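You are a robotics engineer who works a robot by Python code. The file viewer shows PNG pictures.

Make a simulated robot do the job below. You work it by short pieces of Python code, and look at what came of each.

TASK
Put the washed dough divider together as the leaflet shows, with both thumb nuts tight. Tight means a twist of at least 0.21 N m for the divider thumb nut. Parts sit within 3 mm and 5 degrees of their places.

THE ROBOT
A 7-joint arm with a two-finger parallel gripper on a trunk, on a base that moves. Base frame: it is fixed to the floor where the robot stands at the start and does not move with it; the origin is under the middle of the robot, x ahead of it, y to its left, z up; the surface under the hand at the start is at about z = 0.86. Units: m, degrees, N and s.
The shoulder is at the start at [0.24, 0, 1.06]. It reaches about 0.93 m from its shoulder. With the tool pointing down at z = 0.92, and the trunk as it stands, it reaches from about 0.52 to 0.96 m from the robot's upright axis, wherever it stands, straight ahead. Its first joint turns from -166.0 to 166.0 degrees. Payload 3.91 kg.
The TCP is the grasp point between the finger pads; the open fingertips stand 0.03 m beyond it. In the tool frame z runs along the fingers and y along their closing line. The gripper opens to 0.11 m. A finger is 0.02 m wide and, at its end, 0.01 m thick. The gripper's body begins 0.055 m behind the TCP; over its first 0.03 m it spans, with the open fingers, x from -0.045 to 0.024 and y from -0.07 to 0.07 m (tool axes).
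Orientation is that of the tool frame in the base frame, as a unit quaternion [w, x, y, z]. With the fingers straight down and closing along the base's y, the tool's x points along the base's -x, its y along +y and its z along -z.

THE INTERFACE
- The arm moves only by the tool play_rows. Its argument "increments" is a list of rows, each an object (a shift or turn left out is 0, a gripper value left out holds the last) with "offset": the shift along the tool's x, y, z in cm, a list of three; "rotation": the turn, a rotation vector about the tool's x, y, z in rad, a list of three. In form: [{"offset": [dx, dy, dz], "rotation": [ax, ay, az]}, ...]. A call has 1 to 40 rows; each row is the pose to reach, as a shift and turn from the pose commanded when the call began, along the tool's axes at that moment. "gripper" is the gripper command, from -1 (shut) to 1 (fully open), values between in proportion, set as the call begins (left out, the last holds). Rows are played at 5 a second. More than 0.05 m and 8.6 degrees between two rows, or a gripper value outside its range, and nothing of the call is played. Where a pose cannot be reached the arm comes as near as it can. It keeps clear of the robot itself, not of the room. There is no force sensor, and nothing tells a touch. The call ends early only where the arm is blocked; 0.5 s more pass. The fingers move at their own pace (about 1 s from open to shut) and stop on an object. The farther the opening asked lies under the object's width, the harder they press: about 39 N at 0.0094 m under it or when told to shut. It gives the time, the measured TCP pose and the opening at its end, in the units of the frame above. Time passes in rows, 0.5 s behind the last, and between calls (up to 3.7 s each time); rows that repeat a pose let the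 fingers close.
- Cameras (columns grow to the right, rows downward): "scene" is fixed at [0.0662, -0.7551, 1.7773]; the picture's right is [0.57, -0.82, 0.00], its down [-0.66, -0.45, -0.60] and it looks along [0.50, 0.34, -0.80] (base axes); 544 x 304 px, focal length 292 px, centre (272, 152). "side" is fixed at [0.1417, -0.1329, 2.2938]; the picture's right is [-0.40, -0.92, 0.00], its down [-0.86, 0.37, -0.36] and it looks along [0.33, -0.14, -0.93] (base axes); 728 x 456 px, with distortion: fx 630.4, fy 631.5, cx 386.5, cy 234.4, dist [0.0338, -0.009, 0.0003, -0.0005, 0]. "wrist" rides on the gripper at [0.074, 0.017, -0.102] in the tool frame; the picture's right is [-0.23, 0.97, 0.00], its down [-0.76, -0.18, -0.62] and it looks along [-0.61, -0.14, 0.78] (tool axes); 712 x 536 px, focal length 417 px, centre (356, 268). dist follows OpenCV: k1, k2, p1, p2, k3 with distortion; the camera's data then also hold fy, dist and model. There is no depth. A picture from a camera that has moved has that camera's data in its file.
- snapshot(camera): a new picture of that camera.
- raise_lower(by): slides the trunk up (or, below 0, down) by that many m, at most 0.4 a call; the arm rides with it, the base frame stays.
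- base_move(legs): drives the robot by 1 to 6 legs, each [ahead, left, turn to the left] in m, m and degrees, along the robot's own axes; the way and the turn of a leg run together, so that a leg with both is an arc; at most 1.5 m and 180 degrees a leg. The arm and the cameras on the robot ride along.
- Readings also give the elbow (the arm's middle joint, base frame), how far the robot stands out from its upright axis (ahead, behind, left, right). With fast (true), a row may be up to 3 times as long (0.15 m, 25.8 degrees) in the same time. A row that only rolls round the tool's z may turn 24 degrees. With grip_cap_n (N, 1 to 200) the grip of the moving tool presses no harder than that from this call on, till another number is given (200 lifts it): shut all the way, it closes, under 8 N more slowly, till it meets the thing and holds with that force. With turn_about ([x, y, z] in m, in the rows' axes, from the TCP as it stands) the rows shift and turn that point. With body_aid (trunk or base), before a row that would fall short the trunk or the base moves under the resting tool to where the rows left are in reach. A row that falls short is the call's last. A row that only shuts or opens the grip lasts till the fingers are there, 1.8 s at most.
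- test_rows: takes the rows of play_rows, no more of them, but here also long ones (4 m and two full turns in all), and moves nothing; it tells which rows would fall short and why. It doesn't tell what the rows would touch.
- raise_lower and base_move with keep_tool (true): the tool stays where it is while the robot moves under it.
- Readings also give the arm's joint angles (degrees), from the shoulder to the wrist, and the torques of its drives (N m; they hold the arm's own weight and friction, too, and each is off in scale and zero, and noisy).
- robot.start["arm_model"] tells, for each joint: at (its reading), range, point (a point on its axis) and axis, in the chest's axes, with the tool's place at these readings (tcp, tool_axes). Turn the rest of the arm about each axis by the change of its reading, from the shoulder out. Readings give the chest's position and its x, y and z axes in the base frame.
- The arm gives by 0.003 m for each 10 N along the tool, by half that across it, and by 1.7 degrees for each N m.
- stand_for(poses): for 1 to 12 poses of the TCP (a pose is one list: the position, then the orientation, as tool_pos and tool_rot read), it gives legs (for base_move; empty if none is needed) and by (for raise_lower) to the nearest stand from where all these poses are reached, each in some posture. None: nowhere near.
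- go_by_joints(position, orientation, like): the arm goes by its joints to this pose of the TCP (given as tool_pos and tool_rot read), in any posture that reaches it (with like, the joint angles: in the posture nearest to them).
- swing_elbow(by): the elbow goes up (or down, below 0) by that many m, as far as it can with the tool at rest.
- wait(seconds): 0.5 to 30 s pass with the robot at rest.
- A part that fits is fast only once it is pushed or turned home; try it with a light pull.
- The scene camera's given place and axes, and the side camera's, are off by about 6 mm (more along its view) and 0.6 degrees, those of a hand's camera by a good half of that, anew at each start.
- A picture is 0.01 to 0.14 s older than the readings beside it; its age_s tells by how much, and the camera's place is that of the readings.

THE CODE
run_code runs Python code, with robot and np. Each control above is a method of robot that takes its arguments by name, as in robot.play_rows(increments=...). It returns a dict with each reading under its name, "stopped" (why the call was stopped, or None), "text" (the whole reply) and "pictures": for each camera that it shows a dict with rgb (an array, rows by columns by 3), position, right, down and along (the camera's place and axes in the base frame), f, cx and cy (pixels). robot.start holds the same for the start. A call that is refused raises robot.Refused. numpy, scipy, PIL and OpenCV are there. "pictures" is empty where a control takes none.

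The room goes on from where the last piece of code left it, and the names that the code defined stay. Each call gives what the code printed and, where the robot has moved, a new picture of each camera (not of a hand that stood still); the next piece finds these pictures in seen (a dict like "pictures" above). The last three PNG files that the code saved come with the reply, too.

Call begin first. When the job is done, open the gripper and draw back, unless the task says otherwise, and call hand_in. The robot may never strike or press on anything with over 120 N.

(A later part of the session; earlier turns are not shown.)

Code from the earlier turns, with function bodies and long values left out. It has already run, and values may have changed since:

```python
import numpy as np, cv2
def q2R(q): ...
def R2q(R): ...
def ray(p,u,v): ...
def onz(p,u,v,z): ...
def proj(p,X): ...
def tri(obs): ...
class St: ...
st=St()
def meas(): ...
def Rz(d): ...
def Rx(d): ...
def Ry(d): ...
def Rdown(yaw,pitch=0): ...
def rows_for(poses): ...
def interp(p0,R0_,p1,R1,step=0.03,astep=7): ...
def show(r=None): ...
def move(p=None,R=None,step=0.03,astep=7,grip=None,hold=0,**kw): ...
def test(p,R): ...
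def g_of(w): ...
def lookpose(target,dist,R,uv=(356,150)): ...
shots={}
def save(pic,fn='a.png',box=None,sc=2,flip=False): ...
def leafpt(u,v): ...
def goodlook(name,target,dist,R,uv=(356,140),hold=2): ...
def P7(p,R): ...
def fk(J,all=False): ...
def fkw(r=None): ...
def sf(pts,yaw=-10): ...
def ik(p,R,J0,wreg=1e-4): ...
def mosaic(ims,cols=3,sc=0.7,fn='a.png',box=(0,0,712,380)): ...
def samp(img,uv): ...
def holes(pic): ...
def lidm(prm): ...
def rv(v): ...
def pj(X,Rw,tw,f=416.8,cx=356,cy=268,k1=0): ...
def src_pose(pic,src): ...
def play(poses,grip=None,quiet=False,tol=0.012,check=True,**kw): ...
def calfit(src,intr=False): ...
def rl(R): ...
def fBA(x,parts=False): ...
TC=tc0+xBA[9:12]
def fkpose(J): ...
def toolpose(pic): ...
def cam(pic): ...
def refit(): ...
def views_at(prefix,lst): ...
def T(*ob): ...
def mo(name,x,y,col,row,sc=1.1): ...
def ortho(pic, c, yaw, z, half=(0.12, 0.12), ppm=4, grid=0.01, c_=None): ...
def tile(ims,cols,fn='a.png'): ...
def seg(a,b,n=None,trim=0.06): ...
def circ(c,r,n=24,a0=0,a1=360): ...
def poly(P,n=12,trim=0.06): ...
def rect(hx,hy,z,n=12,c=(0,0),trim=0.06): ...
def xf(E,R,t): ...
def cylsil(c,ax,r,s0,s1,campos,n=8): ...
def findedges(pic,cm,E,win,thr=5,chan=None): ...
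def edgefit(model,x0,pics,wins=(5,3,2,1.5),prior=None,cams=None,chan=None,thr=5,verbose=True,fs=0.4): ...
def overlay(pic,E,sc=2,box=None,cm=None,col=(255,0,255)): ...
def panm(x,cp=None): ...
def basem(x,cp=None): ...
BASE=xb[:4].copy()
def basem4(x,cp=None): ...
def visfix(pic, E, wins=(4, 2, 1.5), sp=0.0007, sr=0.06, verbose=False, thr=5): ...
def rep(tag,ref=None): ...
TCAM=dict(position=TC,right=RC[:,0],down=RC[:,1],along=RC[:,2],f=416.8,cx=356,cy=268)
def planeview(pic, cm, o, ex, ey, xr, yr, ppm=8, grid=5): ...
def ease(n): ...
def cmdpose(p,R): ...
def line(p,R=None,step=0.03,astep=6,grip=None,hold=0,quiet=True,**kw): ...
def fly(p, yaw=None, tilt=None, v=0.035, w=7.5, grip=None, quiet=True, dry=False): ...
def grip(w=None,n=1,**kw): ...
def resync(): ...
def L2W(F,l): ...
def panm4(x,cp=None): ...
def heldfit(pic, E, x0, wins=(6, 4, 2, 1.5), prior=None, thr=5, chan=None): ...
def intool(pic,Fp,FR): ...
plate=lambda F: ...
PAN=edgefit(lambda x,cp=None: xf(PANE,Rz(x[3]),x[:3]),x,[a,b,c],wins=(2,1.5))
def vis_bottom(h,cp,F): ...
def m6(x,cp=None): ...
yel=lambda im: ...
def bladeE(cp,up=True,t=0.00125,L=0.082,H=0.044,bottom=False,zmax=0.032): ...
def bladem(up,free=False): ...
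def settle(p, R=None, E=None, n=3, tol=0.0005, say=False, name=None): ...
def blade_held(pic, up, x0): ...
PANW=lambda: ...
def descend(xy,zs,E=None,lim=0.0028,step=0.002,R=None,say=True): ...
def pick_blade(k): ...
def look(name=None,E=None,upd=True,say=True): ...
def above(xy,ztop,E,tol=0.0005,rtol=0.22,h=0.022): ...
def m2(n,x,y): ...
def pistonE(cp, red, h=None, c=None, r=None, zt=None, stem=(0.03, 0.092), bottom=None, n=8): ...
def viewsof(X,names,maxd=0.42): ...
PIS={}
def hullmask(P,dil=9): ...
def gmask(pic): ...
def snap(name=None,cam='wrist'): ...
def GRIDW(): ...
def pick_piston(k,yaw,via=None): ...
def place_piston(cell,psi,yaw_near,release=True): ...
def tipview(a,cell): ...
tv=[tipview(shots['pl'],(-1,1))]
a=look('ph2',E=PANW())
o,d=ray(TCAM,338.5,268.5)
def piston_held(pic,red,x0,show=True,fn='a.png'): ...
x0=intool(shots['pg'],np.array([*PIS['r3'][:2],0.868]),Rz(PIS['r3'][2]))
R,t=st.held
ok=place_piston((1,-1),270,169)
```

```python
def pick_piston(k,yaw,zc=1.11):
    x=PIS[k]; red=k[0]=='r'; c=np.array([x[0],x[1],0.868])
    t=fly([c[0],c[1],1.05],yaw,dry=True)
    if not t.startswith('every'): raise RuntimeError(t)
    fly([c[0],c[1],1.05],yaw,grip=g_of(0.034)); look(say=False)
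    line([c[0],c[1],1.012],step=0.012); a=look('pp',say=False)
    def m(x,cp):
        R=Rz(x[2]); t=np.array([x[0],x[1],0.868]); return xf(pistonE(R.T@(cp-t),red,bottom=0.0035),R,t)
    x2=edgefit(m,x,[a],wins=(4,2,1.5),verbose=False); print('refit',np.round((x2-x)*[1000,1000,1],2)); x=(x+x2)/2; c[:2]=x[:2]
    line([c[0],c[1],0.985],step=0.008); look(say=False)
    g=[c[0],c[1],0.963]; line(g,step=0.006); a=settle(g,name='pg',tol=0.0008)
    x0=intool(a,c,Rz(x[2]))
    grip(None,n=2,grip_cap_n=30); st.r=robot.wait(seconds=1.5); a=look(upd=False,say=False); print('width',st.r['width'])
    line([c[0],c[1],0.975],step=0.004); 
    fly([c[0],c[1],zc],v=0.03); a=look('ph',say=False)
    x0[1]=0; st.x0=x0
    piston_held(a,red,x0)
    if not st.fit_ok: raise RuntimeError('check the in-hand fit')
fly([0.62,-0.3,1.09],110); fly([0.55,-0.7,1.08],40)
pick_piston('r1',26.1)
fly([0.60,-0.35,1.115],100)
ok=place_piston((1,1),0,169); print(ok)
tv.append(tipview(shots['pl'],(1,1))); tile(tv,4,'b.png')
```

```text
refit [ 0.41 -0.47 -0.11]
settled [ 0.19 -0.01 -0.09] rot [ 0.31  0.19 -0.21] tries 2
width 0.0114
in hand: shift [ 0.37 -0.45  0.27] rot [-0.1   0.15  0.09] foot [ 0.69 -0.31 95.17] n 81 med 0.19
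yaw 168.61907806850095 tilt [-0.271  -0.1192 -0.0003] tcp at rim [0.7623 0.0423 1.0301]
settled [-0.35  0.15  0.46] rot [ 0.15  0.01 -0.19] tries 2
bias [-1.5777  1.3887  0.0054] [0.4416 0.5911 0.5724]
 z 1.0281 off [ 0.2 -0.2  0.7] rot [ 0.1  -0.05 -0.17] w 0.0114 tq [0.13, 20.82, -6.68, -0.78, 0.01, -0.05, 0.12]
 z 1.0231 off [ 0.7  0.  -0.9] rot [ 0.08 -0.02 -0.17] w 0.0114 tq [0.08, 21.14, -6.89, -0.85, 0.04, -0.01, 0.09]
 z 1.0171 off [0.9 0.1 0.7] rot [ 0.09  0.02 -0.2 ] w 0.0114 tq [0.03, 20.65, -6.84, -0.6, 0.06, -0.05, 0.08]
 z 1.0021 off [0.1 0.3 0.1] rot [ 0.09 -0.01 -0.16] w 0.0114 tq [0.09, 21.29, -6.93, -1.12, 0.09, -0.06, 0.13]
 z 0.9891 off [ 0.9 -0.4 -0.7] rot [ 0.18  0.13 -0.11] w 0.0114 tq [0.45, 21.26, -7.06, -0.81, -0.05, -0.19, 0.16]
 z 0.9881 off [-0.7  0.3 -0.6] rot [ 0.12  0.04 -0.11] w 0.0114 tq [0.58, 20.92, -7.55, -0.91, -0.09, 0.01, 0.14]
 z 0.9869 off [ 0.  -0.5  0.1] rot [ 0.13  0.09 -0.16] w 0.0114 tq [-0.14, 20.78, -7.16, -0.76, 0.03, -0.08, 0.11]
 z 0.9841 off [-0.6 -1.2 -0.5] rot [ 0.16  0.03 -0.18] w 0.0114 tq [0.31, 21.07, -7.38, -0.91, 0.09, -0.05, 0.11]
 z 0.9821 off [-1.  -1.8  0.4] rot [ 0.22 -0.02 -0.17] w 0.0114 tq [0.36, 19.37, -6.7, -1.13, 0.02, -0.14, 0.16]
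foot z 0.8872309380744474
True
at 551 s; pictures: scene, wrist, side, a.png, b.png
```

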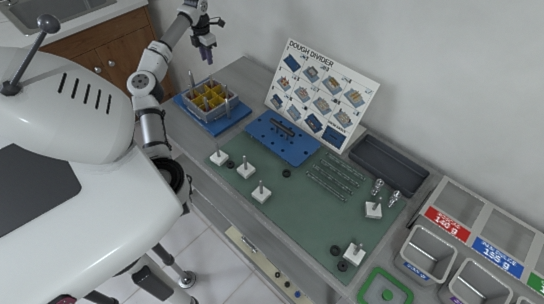

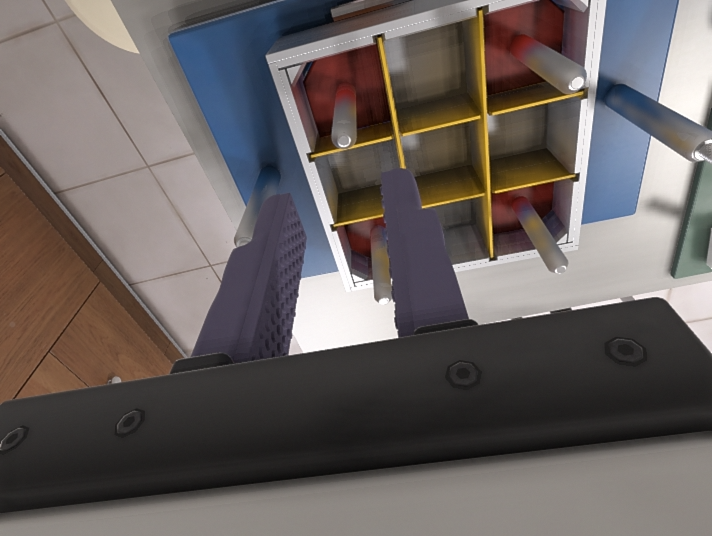

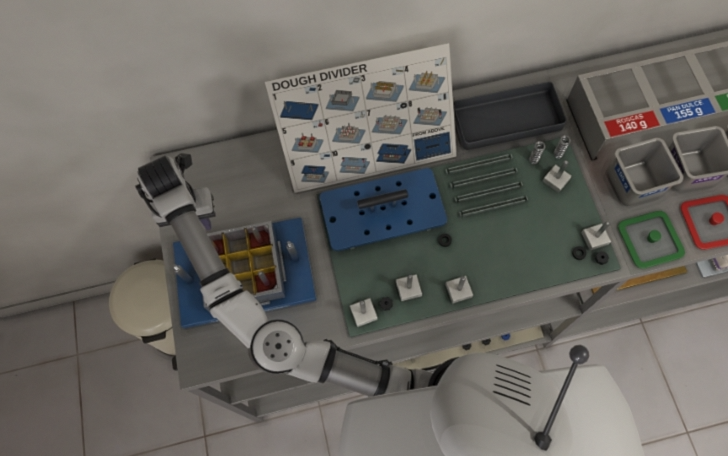

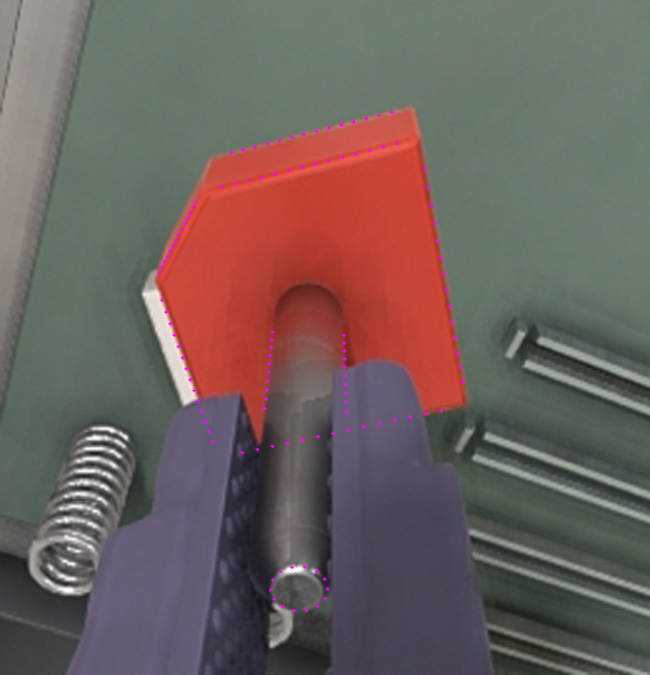

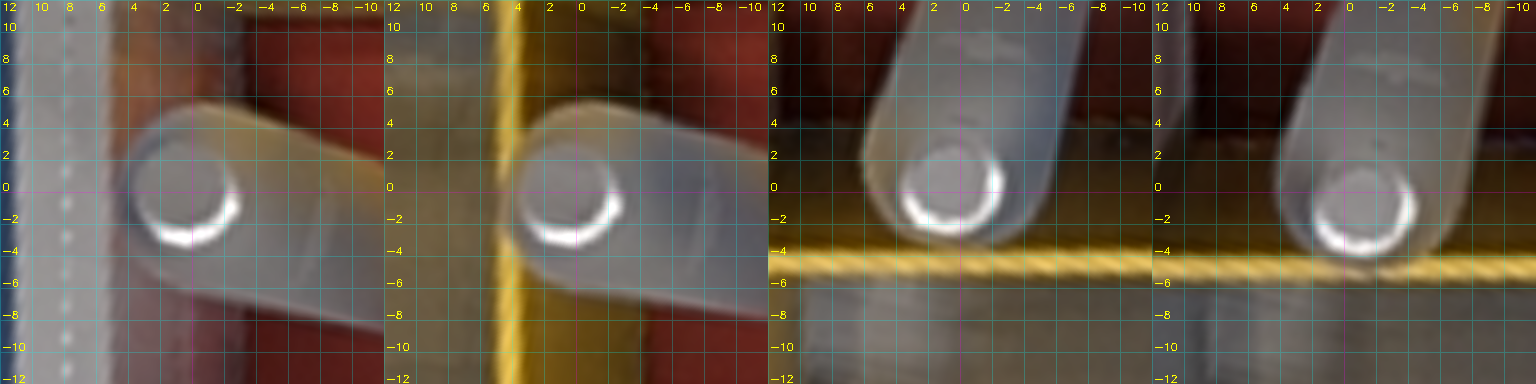

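```python
tv=[]
fly([0.60,-0.15,1.09],100)
pick_piston('w3',PIS['w3'][2]+90)
ok=place_piston((0,1),0,79); print(ok); assert ok
tv.append(tipview(shots['pl'],(0,1)))
fly([0.58,-0.2,1.09],85)
pick_piston('w4',PIS['w4'][2]+90)
fly([0.60,-0.2,1.115],80)
ok=place_piston((1,0),0,79); print(ok); assert ok
tv.append(tipview(shots['pl'],(1,0))); tile(tv,4,'b.png')
```

```text
refit [ 0.24 -0.17 -0.15]
settled [-0.36 -0.77  0.58] rot [ 0.43 -0.05  0.12] tries 3
width 0.0112
in hand: shift [-0.09  0.17 -0.1 ] rot [-0.02 -0.05 -0.13] foot [-0.22  0.19 95.48] n 68 med 0.17
yaw 78.80757620203843 tilt [ 0.0494 -0.387   0.0002] tcp at rim [0.7107 0.0515 1.0304]
settled [ 0.2  -0.36  0.69] rot [-0.02  0.2  -0.03] tries 2
bias [-0.6998  1.1619 -1.2039] [0.1262 0.5326 0.2943]
 z 1.0284 off [-0.3 -0.9  0.6] rot [-0.03  0.16 -0.03] w 0.0112 tq [0.17, 19.2, -7.74, -1.35, 0.0, -0.03, 0.12]
 z 1.0234 off [ 1.  -0.1  0.4] rot [-0.04  0.18 -0.04] w 0.0112 tq [-0.12, 19.52, -7.7, -0.72, 0.07, -0.06, 0.07]
 z 1.0174 off [-0.2 -0.7  0.4] rot [-0.01  0.16 -0.05] w 0.0112 tq [-0.22, 19.46, -7.84, -0.54, 0.03, -0.07, 0.08]
 z 1.0024 off [-1.1 -0.8  0.2] rot [-0.    0.19 -0.06] w 0.0112 tq [0.07, 19.7, -8.15, -1.05, -0.01, 0.05, 0.13]
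 z 0.9894 off [-0.5 -0.9  0.9] rot [-0.03  0.1  -0.04] w 0.0112 tq [0.07, 19.18, -8.18, -0.66, 0.0, 0.05, 0.17]
 z 0.9884 off [ 0.3 -0.1  1.3] rot [-0.03  0.1  -0.05] w 0.0112 tq [0.04, 19.08, -7.9, -0.53, 0.11, -0.03, 0.11]
 z 0.9844 off [ 0.4 -0.6  3.3] rot [ 0.06  0.04 -0.02] w 0.0112 tq [0.13, 16.21, -5.81, -0.32, 0.02, -0.15, 0.09]
CONTACT at [0.7112 0.0509 0.9877]
foot z 0.8921773620581219
True
refit [ 0.38 -0.15 -0.33]
settled [ 0.62 -0.59 -0.12] rot [ 0.05 -0.49 -0.09] tries 3
width 0.0111
in hand: shift [ 0.26  0.43 -1.17] rot [0.04 0.44 0.06] foot [ 0.57  0.38 93.69] n 71 med 0.1
yaw 78.88758606831887 tilt [ 0.4365 -0.5576  0.0021] tcp at rim [ 0.752  -0.0102  1.0286]
settled [ 0.84 -0.14 -0.12] rot [-0.09 -0.13 -0.1 ] tries 3
bias [-1.0233  1.3598 -0.1013] [0.3222 0.1685 0.5644]
 z 1.0266 off [ 0.4 -0.5 -0.9] rot [-0.07 -0.13 -0.08] w 0.0111 tq [-0.26, 19.25, -7.74, -0.99, 0.07, -0.1, 0.07]
 z 1.0216 off [0.1 0.2 0.6] rot [-0.08 -0.1  -0.03] w 0.0111 tq [0.68, 20.16, -7.53, -1.56, 0.01, -0.07, 0.09]
 z 1.0156 off [ 0.7 -0.3  0.1] rot [0.01 0.3  0.07] w 0.0111 tq [0.27, 19.26, -8.39, -1.22, 0.02, -0.54, 0.17]
 z 1.0006 off [-0.4 -0.4  0.5] rot [ 0.05  0.05 -0.03] w 0.0111 tq [-0.28, 19.55, -7.92, -1.16, 0.08, -0.06, 0.04]
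 z 0.9876 off [-0.4 -1.   0.6] rot [0.07 0.04 0.04] w 0.0111 tq [0.06, 19.32, -7.97, -0.8, 0.06, -0.03, 0.07]
 z 0.9866 off [-0.4  0.4  0.4] rot [0.02 0.03 0.01] w 0.0111 tq [0.68, 19.48, -8.2, -1.41, 0.1, -0.02, 0.09]
 z 0.9826 off [-0.3 -0.4  0.3] rot [-0.04  0.06  0.05] w 0.0111 tq [0.02, 19.24, -8.07, -0.75, 0.1, -0.05, 0.12]
 z 0.9806 off [-0.3 -0.4  1.9] rot [-0.04  0.06  0.04] w 0.0111 tq [0.32, 17.79, -6.98, -1.32, 0.08, 0.0, 0.13]
foot z 0.888783176539715
True
at 621 s; pictures: scene, wrist, side, a.png, b.png
```

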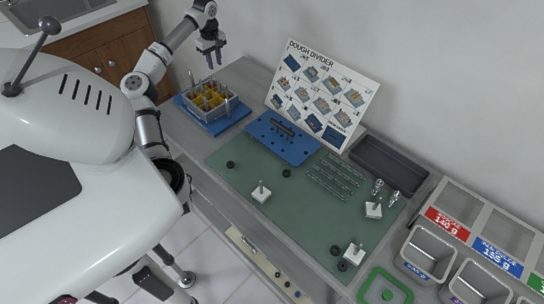

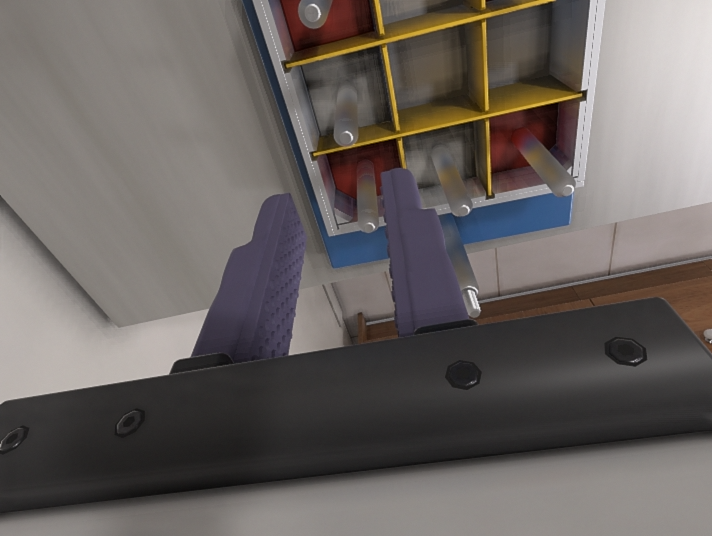

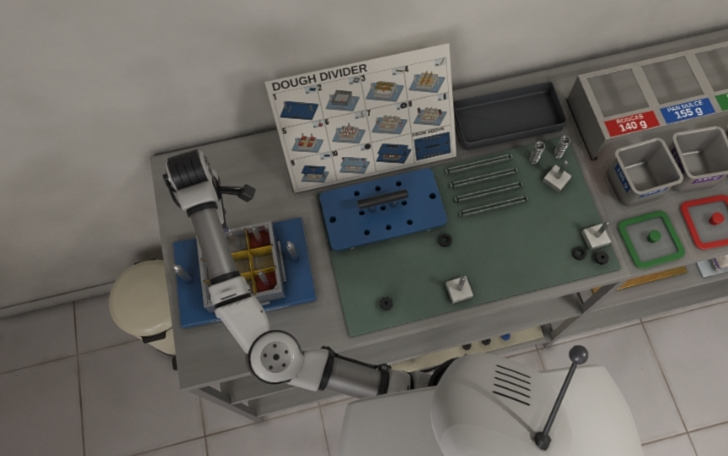

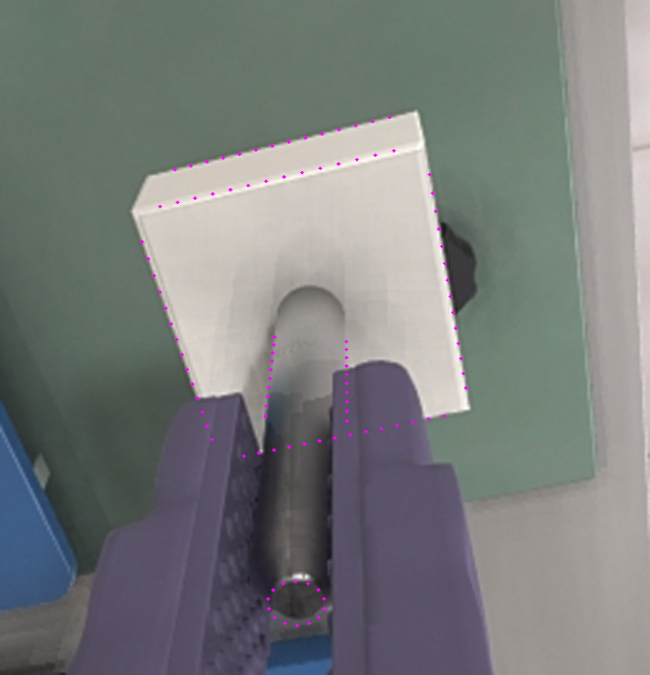

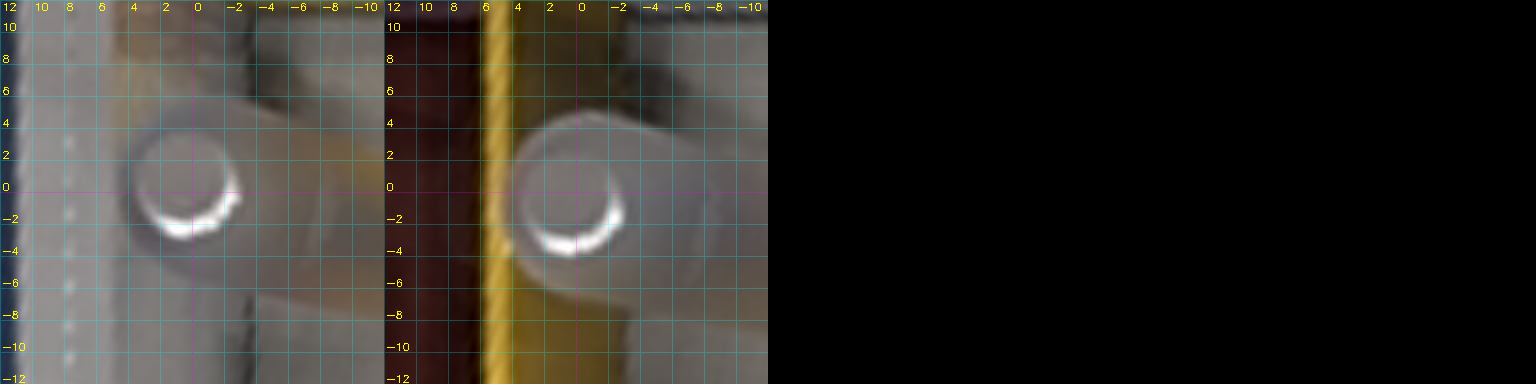

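```python
fly([0.58,-0.25,1.09],85); fly([0.52,-0.44,1.07],85)
pick_piston('w5',PIS['w5'][2]+90)
fly([0.58,-0.35,1.115],80)
ok=place_piston((0,0),0,79); print(ok); assert ok
tv.append(tipview(shots['pl'],(0,0)))
fly([0.60,-0.3,1.09],70); fly([0.58,-0.7,1.08],35)
pick_piston('w1',PIS['w1'][2])
fly([0.60,-0.35,1.115],60)
ok=place_piston((-1,0),90,79); print(ok); assert ok
tv.append(tipview(shots['pl'],(-1,0))); tile(tv,4,'b.png')
```

```text
refit [ 0.41 -0.11 -0.52]
settled [-0.38  0.1  -0.29] rot [ 0.02  0.23 -0.19] tries 1
width 0.0115
in hand: shift [ 0.03 -0.18 -0.98] rot [-0.06  0.22  0.06] foot [ 0.4  -0.09 93.73] n 68 med 0.14
yaw 78.86850798915833 tilt [-0.1649 -0.2189 -0.0003] tcp at rim [0.7006 0.0004 1.0286]
settled [ 0.09 -0.69  0.47] rot [-0.18 -0.12  0.04] tries 1
bias [-0.4424  0.9796 -0.0532] [0.3068 0.3022 0.76  ]
 z 1.0266 off [-0.2 -0.  -1. ] rot [-0.13 -0.08 -0.01] w 0.0115 tq [0.15, 17.8, -8.15, -1.6, 0.08, 0.01, 0.1]
 z 1.0216 off [-0.1  0.1 -0.4] rot [-0.16 -0.11 -0.  ] w 0.0115 tq [0.0, 17.47, -8.19, -1.69, 0.06, -0.04, 0.1]
 z 1.0156 off [ 0.  -0.   0.1] rot [-0.16 -0.11  0.02] w 0.0115 tq [0.23, 17.4, -8.18, -1.79, 0.1, -0.08, 0.09]
 z 1.0006 off [0.2 0.7 0.9] rot [-0.18 -0.09 -0.  ] w 0.0115 tq [0.35, 17.61, -8.08, -1.6, 0.07, -0.05, 0.06]
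 z 0.9876 off [1.  0.8 1.1] rot [-0.18 -0.1   0.01] w 0.0115 tq [0.33, 17.76, -8.34, -1.47, 0.03, -0.04, 0.04]
 z 0.9866 off [ 0.1 -0.2  0.3] rot [-0.17 -0.09  0.01] w 0.0115 tq [-0.23, 17.72, -8.7, -1.45, 0.01, -0.06, 0.07]
 z 0.9826 off [-0.5 -0.8 -0.5] rot [-0.14 -0.14  0.06] w 0.0115 tq [0.64, 17.63, -8.12, -1.74, 0.01, 0.04, 0.13]
 z 0.9806 off [-0.3 -0.9  1.5] rot [-0.14 -0.19  0.09] w 0.0115 tq [0.43, 15.62, -6.78, -1.16, 0.02, -0.05, 0.12]
foot z 0.8884075466349751
True
refit [ 0.07 -0.23  0.1 ]
settled [-1.33 -0.07  0.1 ] rot [-0.16 -0.2  -0.33] tries 3
width 0.0115
in hand: shift [ 1.32  0.41 -0.15] rot [ 0.21 -0.14  0.11] foot [ 0.08  0.12 94.95] n 72 med 0.13
yaw 78.46897999612501 tilt [ 0.0188  0.0298 -0.    ] tcp at rim [0.6486 0.0109 1.0298]
settled [-0.58  0.16 -0.77] rot [0.09 0.21 0.11] tries 1
bias [-0.2984  0.9379 -0.2571] [0.3959 0.3998 0.5476]
 z 1.0278 off [-0.1 -0.3 -0. ] rot [0.12 0.18 0.11] w 0.0115 tq [-0.09, 16.68, -8.48, -1.36, 0.04, 0.03, 0.05]
 z 1.0228 off [-0.4  0.4  1.1] rot [0.1  0.15 0.09] w 0.0115 tq [0.67, 16.43, -7.93, -1.98, 0.05, 0.17, 0.05]
 z 1.0168 off [ 0.4 -0.1  0.5] rot [0.05 0.22 0.16] w 0.0115 tq [0.21, 17.01, -8.25, -1.53, -0.02, -0.01, 0.09]
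 z 1.0018 off [ 0.3  0.6 -0.5] rot [0.06 0.21 0.12] w 0.0115 tq [-0.16, 16.69, -8.63, -1.51, 0.02, 0.03, 0.15]
 z 0.9888 off [ 0.4  0.7 -0.7] rot [0.08 0.26 0.13] w 0.0115 tq [-0.1, 16.93, -8.61, -1.12, 0.03, -0.03, 0.08]
 z 0.9878 off [-0.4  0.1 -0.1] rot [0.1  0.21 0.11] w 0.0115 tq [-0.11, 16.49, -8.98, -1.22, 0.05, -0.01, 0.07]
 z 0.9838 off [-0.8 -1.1 -0.7] rot [0.17 0.03 0.1 ] w 0.0115 tq [-0.29, 16.31, -8.45, -1.0, 0.02, 0.17, 0.07]
 z 0.9818 off [-0.8 -1.1  1.3] rot [0.16 0.03 0.1 ] w 0.0115 tq [0.7, 15.11, -7.09, -1.5, 0.08, 0.11, 0.05]
foot z 0.8881943669633312
True
at 700 s; pictures: scene, wrist, side, a.png, b.png
```

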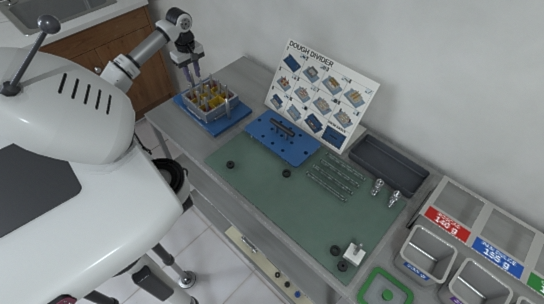

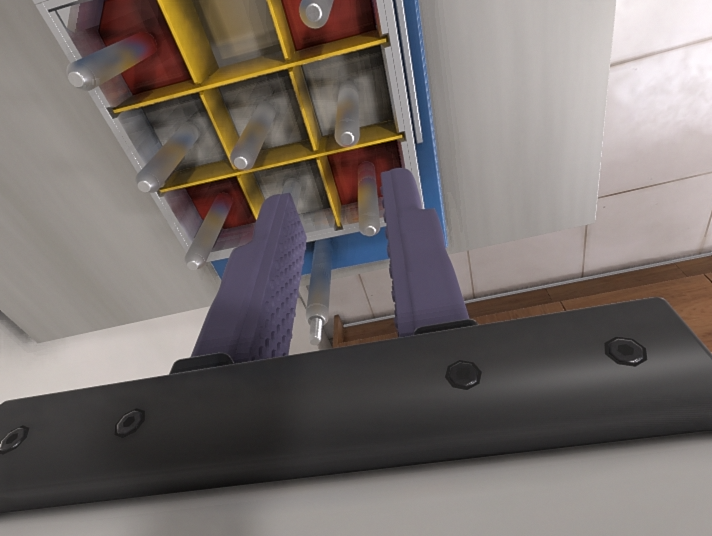

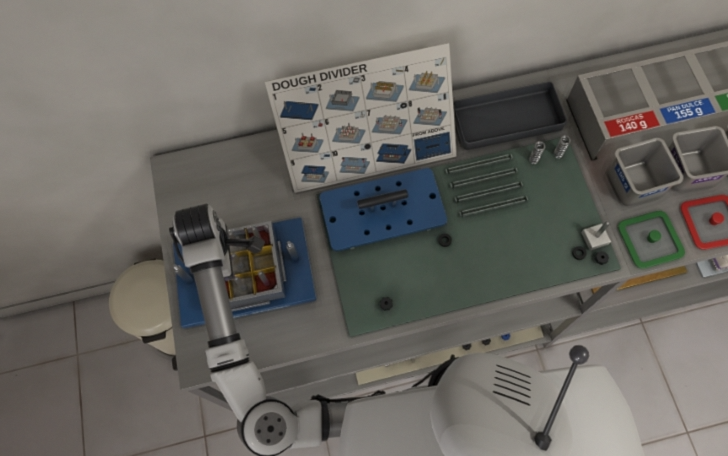

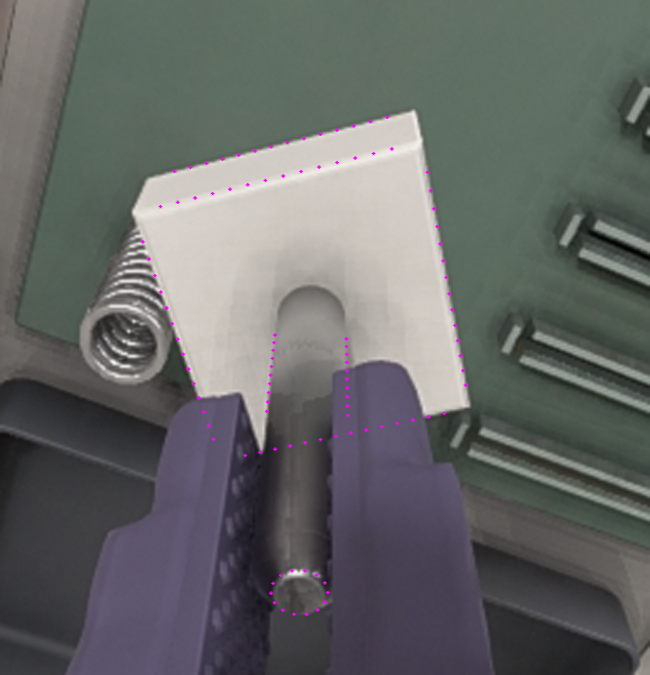

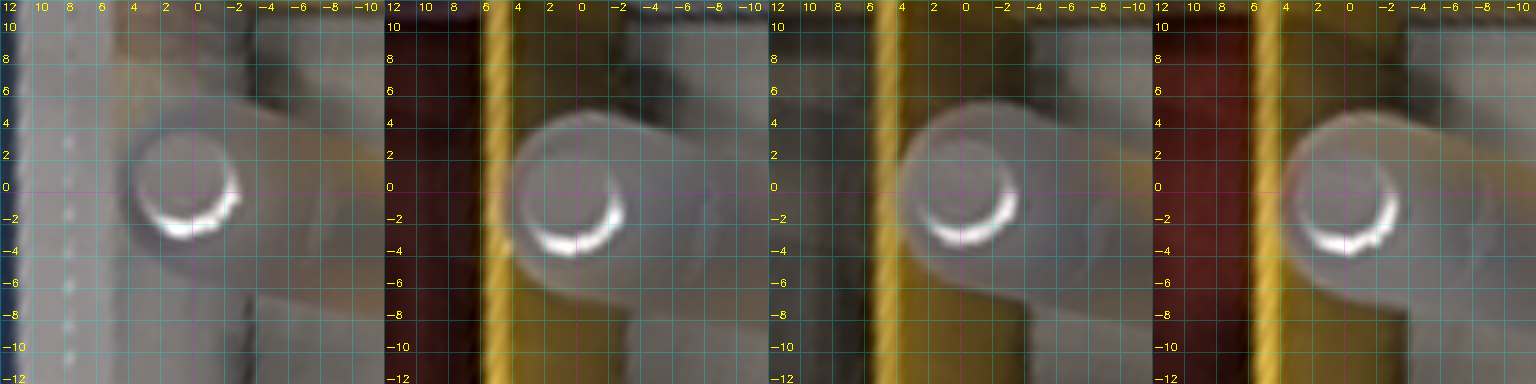

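```python
fly([0.60,-0.3,1.09],80); fly([0.50,-0.7,1.08],85)
pick_piston('w2',PIS['w2'][2]+90)
fly([0.60,-0.35,1.115],80)
ok=place_piston((0,-1),0,79); print(ok); assert ok
AV=[]
for i,(p,y) in enumerate([([0.69,-0.06,1.10],79),([0.73,-0.0,1.11],169),([0.70,0.05,1.11],259),([0.70,0.10,1.10],200)]):
    fly(p,y,grip=1); AV.append(look('av%d'%i,E=PANW(),say=False))
mosaic(AV,2,1.1,'a.png')
```

```text
refit [-0.24 -0.58 -0.11]
settled [ 0.49 -0.37 -0.79] rot [-0.25 -0.17  0.  ] tries 2
width 0.0114
in hand: shift [0.57 0.23 0.06] rot [ 0.01 -0.15 -0.22] foot [-0.34  0.22 94.26] n 73 med 0.15
yaw 78.57596784298964 tilt [ 0.1852  0.3788 -0.0006] tcp at rim [ 0.6901 -0.0513  1.0291]
settled [0.06 0.26 0.48] rot [-0.02 -0.18  0.04] tries 1
bias [-0.8268  0.9185 -0.8136] [0.2091 0.3718 0.459 ]
 z 1.0271 off [0.5 0.3 0.4] rot [-0.07 -0.14  0.01] w 0.0113 tq [-0.02, 16.85, -8.41, -1.29, 0.04, -0.01, 0.1]
 z 1.0221 off [0.3 0.2 0.2] rot [ 0.   -0.12  0.02] w 0.0113 tq [-0.11, 16.68, -8.65, -1.34, 0.05, -0.12, 0.1]
 z 1.0161 off [0.8 0.6 1. ] rot [-0.15  0.14  0.14] w 0.0113 tq [0.73, 17.08, -8.36, -1.68, 0.28, -0.35, 0.13]
 z 1.0011 off [0.5 0.1 0.9] rot [-0.   -0.04  0.05] w 0.0113 tq [0.15, 16.59, -8.81, -1.2, 0.05, -0.25, 0.17]
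 z 0.9881 off [0.4 0.3 1.7] rot [ 0.   -0.1   0.05] w 0.0113 tq [-0.07, 16.69, -8.58, -1.25, 0.03, -0.13, 0.12]
 z 0.9831 off [ 0.3 -0.5  2.2] rot [-0.02 -0.01  0.11] w 0.0113 tq [-0.26, 15.55, -6.55, -1.76, 0.49, -0.09, 0.21]
 z 0.9811 off [ 0.2 -0.4  3.9] rot [0.03 0.1  0.19] w 0.0113 tq [0.21, 14.63, -5.99, -1.85, 0.52, -0.27, 0.18]
CONTACT at [ 0.6903 -0.0517  0.985 ]
foot z 0.8907795849503279
True
at 753 s; pictures: scene, wrist, side, a.png
```

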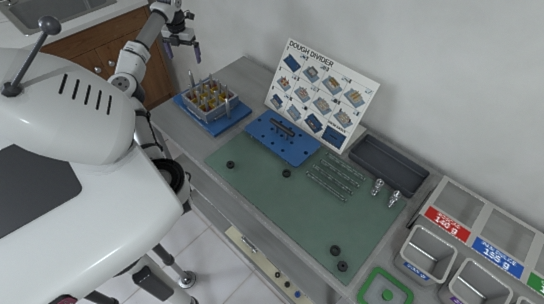

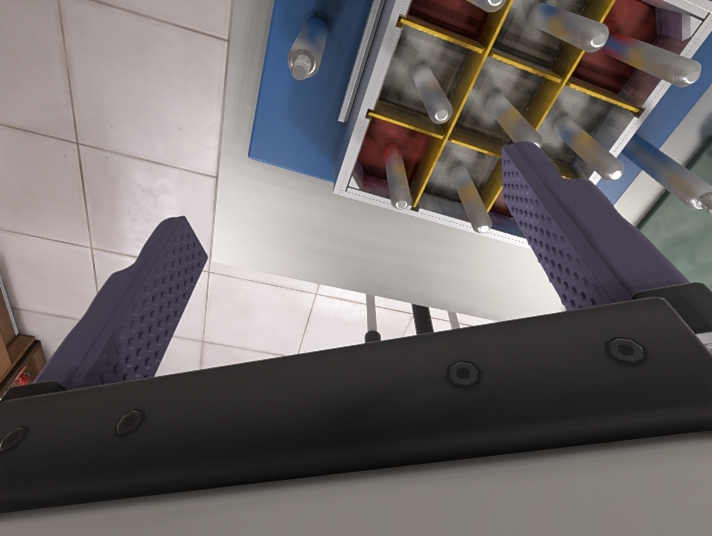

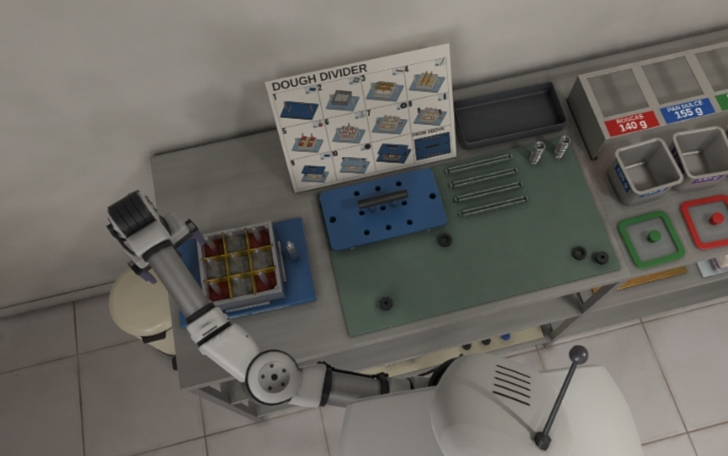

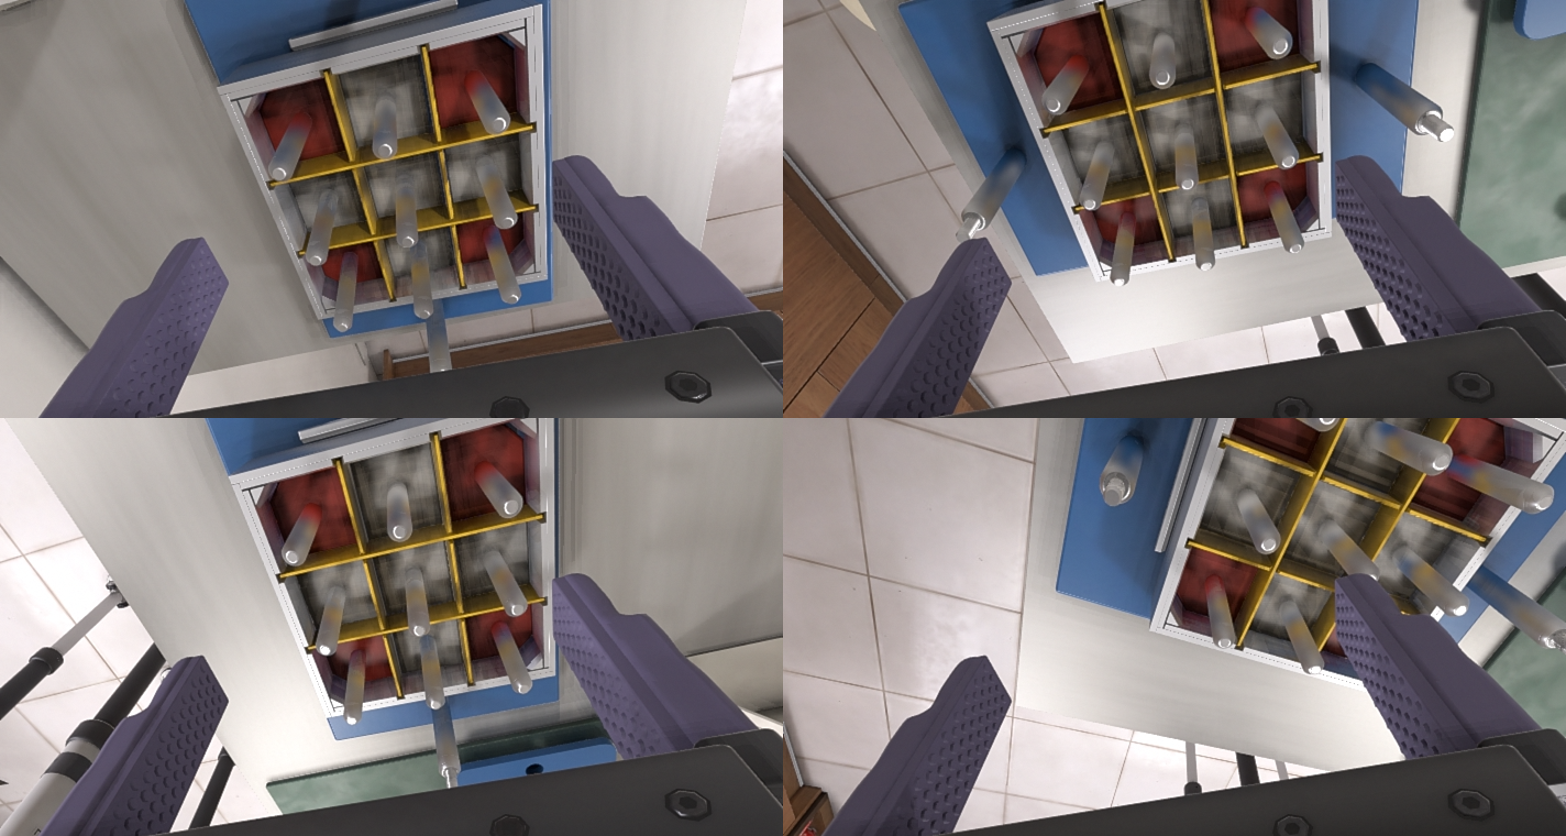

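```python
ims=[]
for q in AV[:3]:
    for i in(1,0,-1):
        for j in(1,0,-1): ims.append(ortho(q,L2W(PAN,[i*0.053,j*0.053,0]),PAN[3],0.989,(0.007,0.007),12,grid=0.002))
tile(ims,9,'a.png')
POST={'R':L2W(BASE,[0,-0.125,0]),'L':L2W(BASE,[0,0.125,0])}; print(POST)
def sideview(q,c,xr=(-20,20),zr=(-120,5),ppm=6,grid=5):
    cm=cam(q); v=cm['position']-c; v[2]=0; v/=np.linalg.norm(v); return planeview(q,cm,c,np.cross([0,0,1],v),[0,0,-1],xr,zr,ppm,grid)
tile([sideview(shots[n],POST[k],ppm=7) for n,k in(('sb1','L'),('sb2','R'),('fr2','R'),('bi0','L'),('av1','R'))],5,'b.png')
```

```text
{'R': array([ 0.6753, -0.1224,  0.8833]), 'L': array([0.7241, 0.1228, 0.8833])}
at 753 s; pictures: a.png, b.png
```

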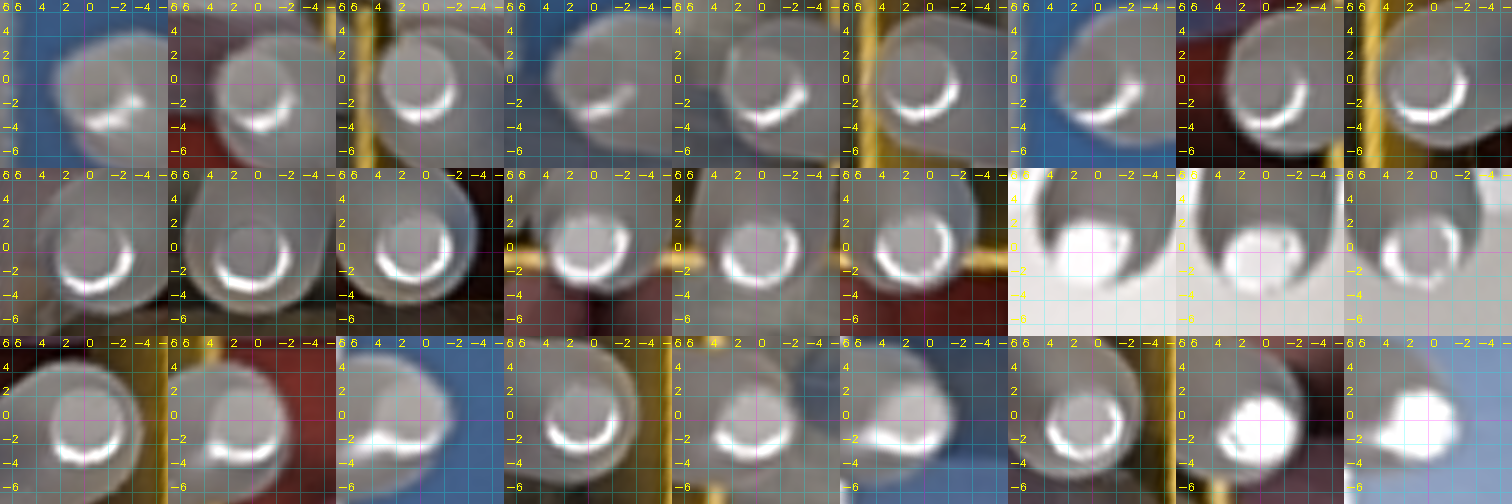

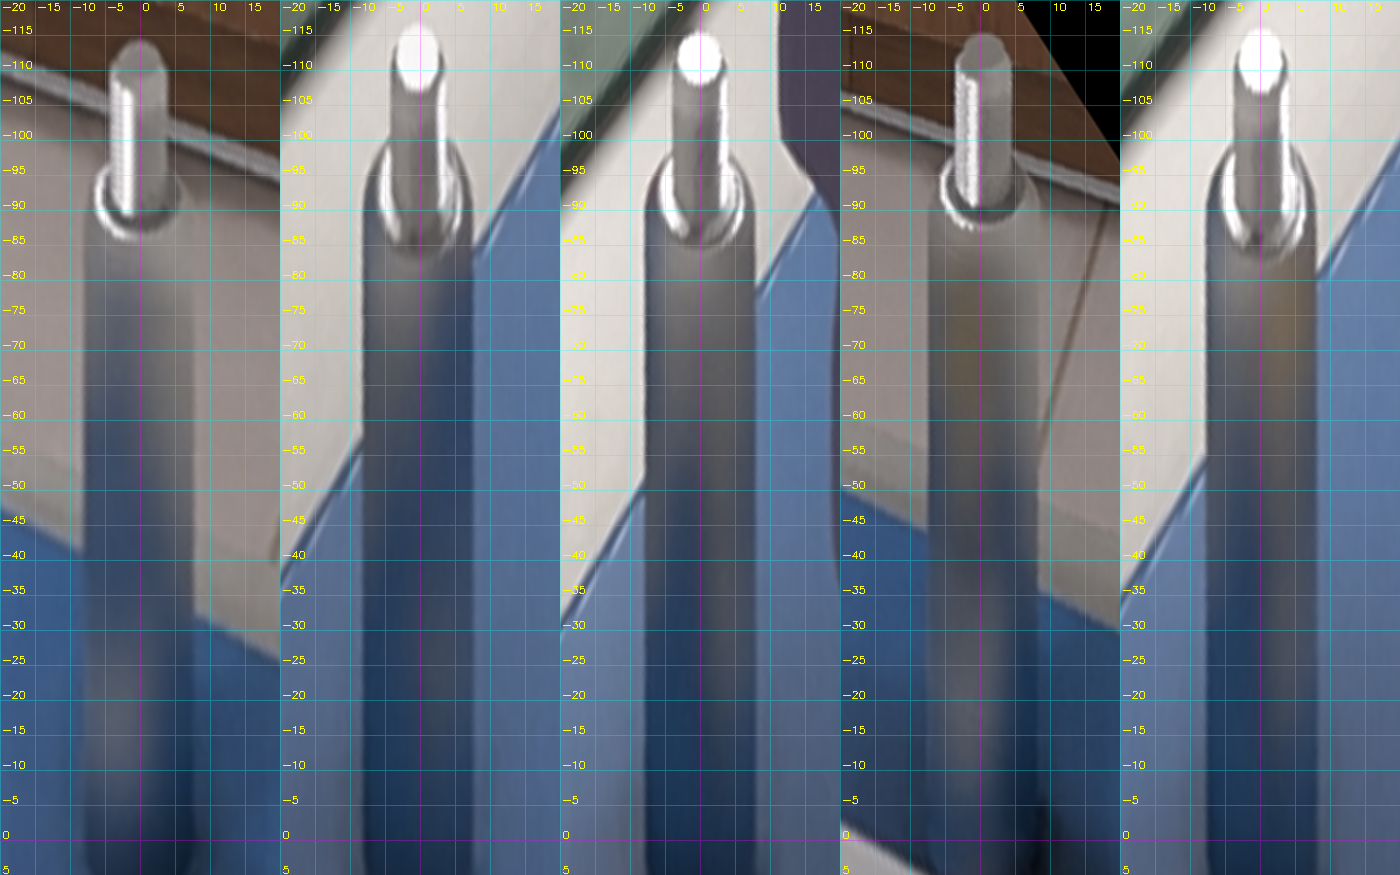

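```python
def postE(c,cp,r=0.008): return np.vstack([cylsil([c[0],c[1],0.8833],[0,0,1],r,0.045,0.085,cp,10),cylsil([c[0],c[1],0.8833],[0,0,1],0.004,0.098,0.108,cp,4)])
for k in 'RL':
    vs=[shots[n] for n in('av1','av3','bi0','b3in','gr0','ph2','fr2','sb1','sb2','sb7')]
    x=edgefit(lambda x,cp: postE(x,cp,x[2]),[*POST[k][:2],0.008],vs,wins=(3,2,1.5)); print(k,Rz(-PAN[3])@(np.r_[x[:2],0]-np.r_[PAN[:2],0])*1000); POST[k]=np.r_[x[:2],0.8833]
fly([0.62,-0.15,1.10],150)
NV=[]
for i,(p,y) in enumerate([([0.53,-0.28,1.00],170),([0.50,-0.33,0.99],80),([0.57,-0.51,0.99],80),([0.53,-0.46,0.99],-5),([0.37,-0.76,1.0],-5),([0.42,-0.73,1.0],-80),([0.62,-0.79,1.04],-5),([0.66,-0.74,1.05],-80)]):
    if i in(0,4,6): fly([p[0],p[1],1.06],y)
    t=fly(p,y,dry=True)
    if not t.startswith('every'): print(p,y,t); continue
    fly(p,y); NV.append(look('nv%d'%i,say=False))
mosaic(NV[:4],2,1.1,'a.png'); mosaic(NV[4:],2,1.1,'b.png')
```

```text
n 253 med 0.29 x [ 0.6757 -0.1222  0.0079]
R [  -0.3618 -125.0469    0.    ]
n 227 med 0.33 x [0.7246 0.1232 0.0079]
L [ -0.2703 125.1632   0.    ]
[0.66, -0.74, 1.05] -80 would fall short: row 13, 14, 15 (row 13: joint 7 at its end (1 is at the shoulder); short by 0.003 m and 5.0 degrees; another posture of the arm reaches the last pose; with body_aid the robot looks for a place from which the rows are in reach)
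at 780 s; pictures: scene, wrist, side, a.png, b.png
```

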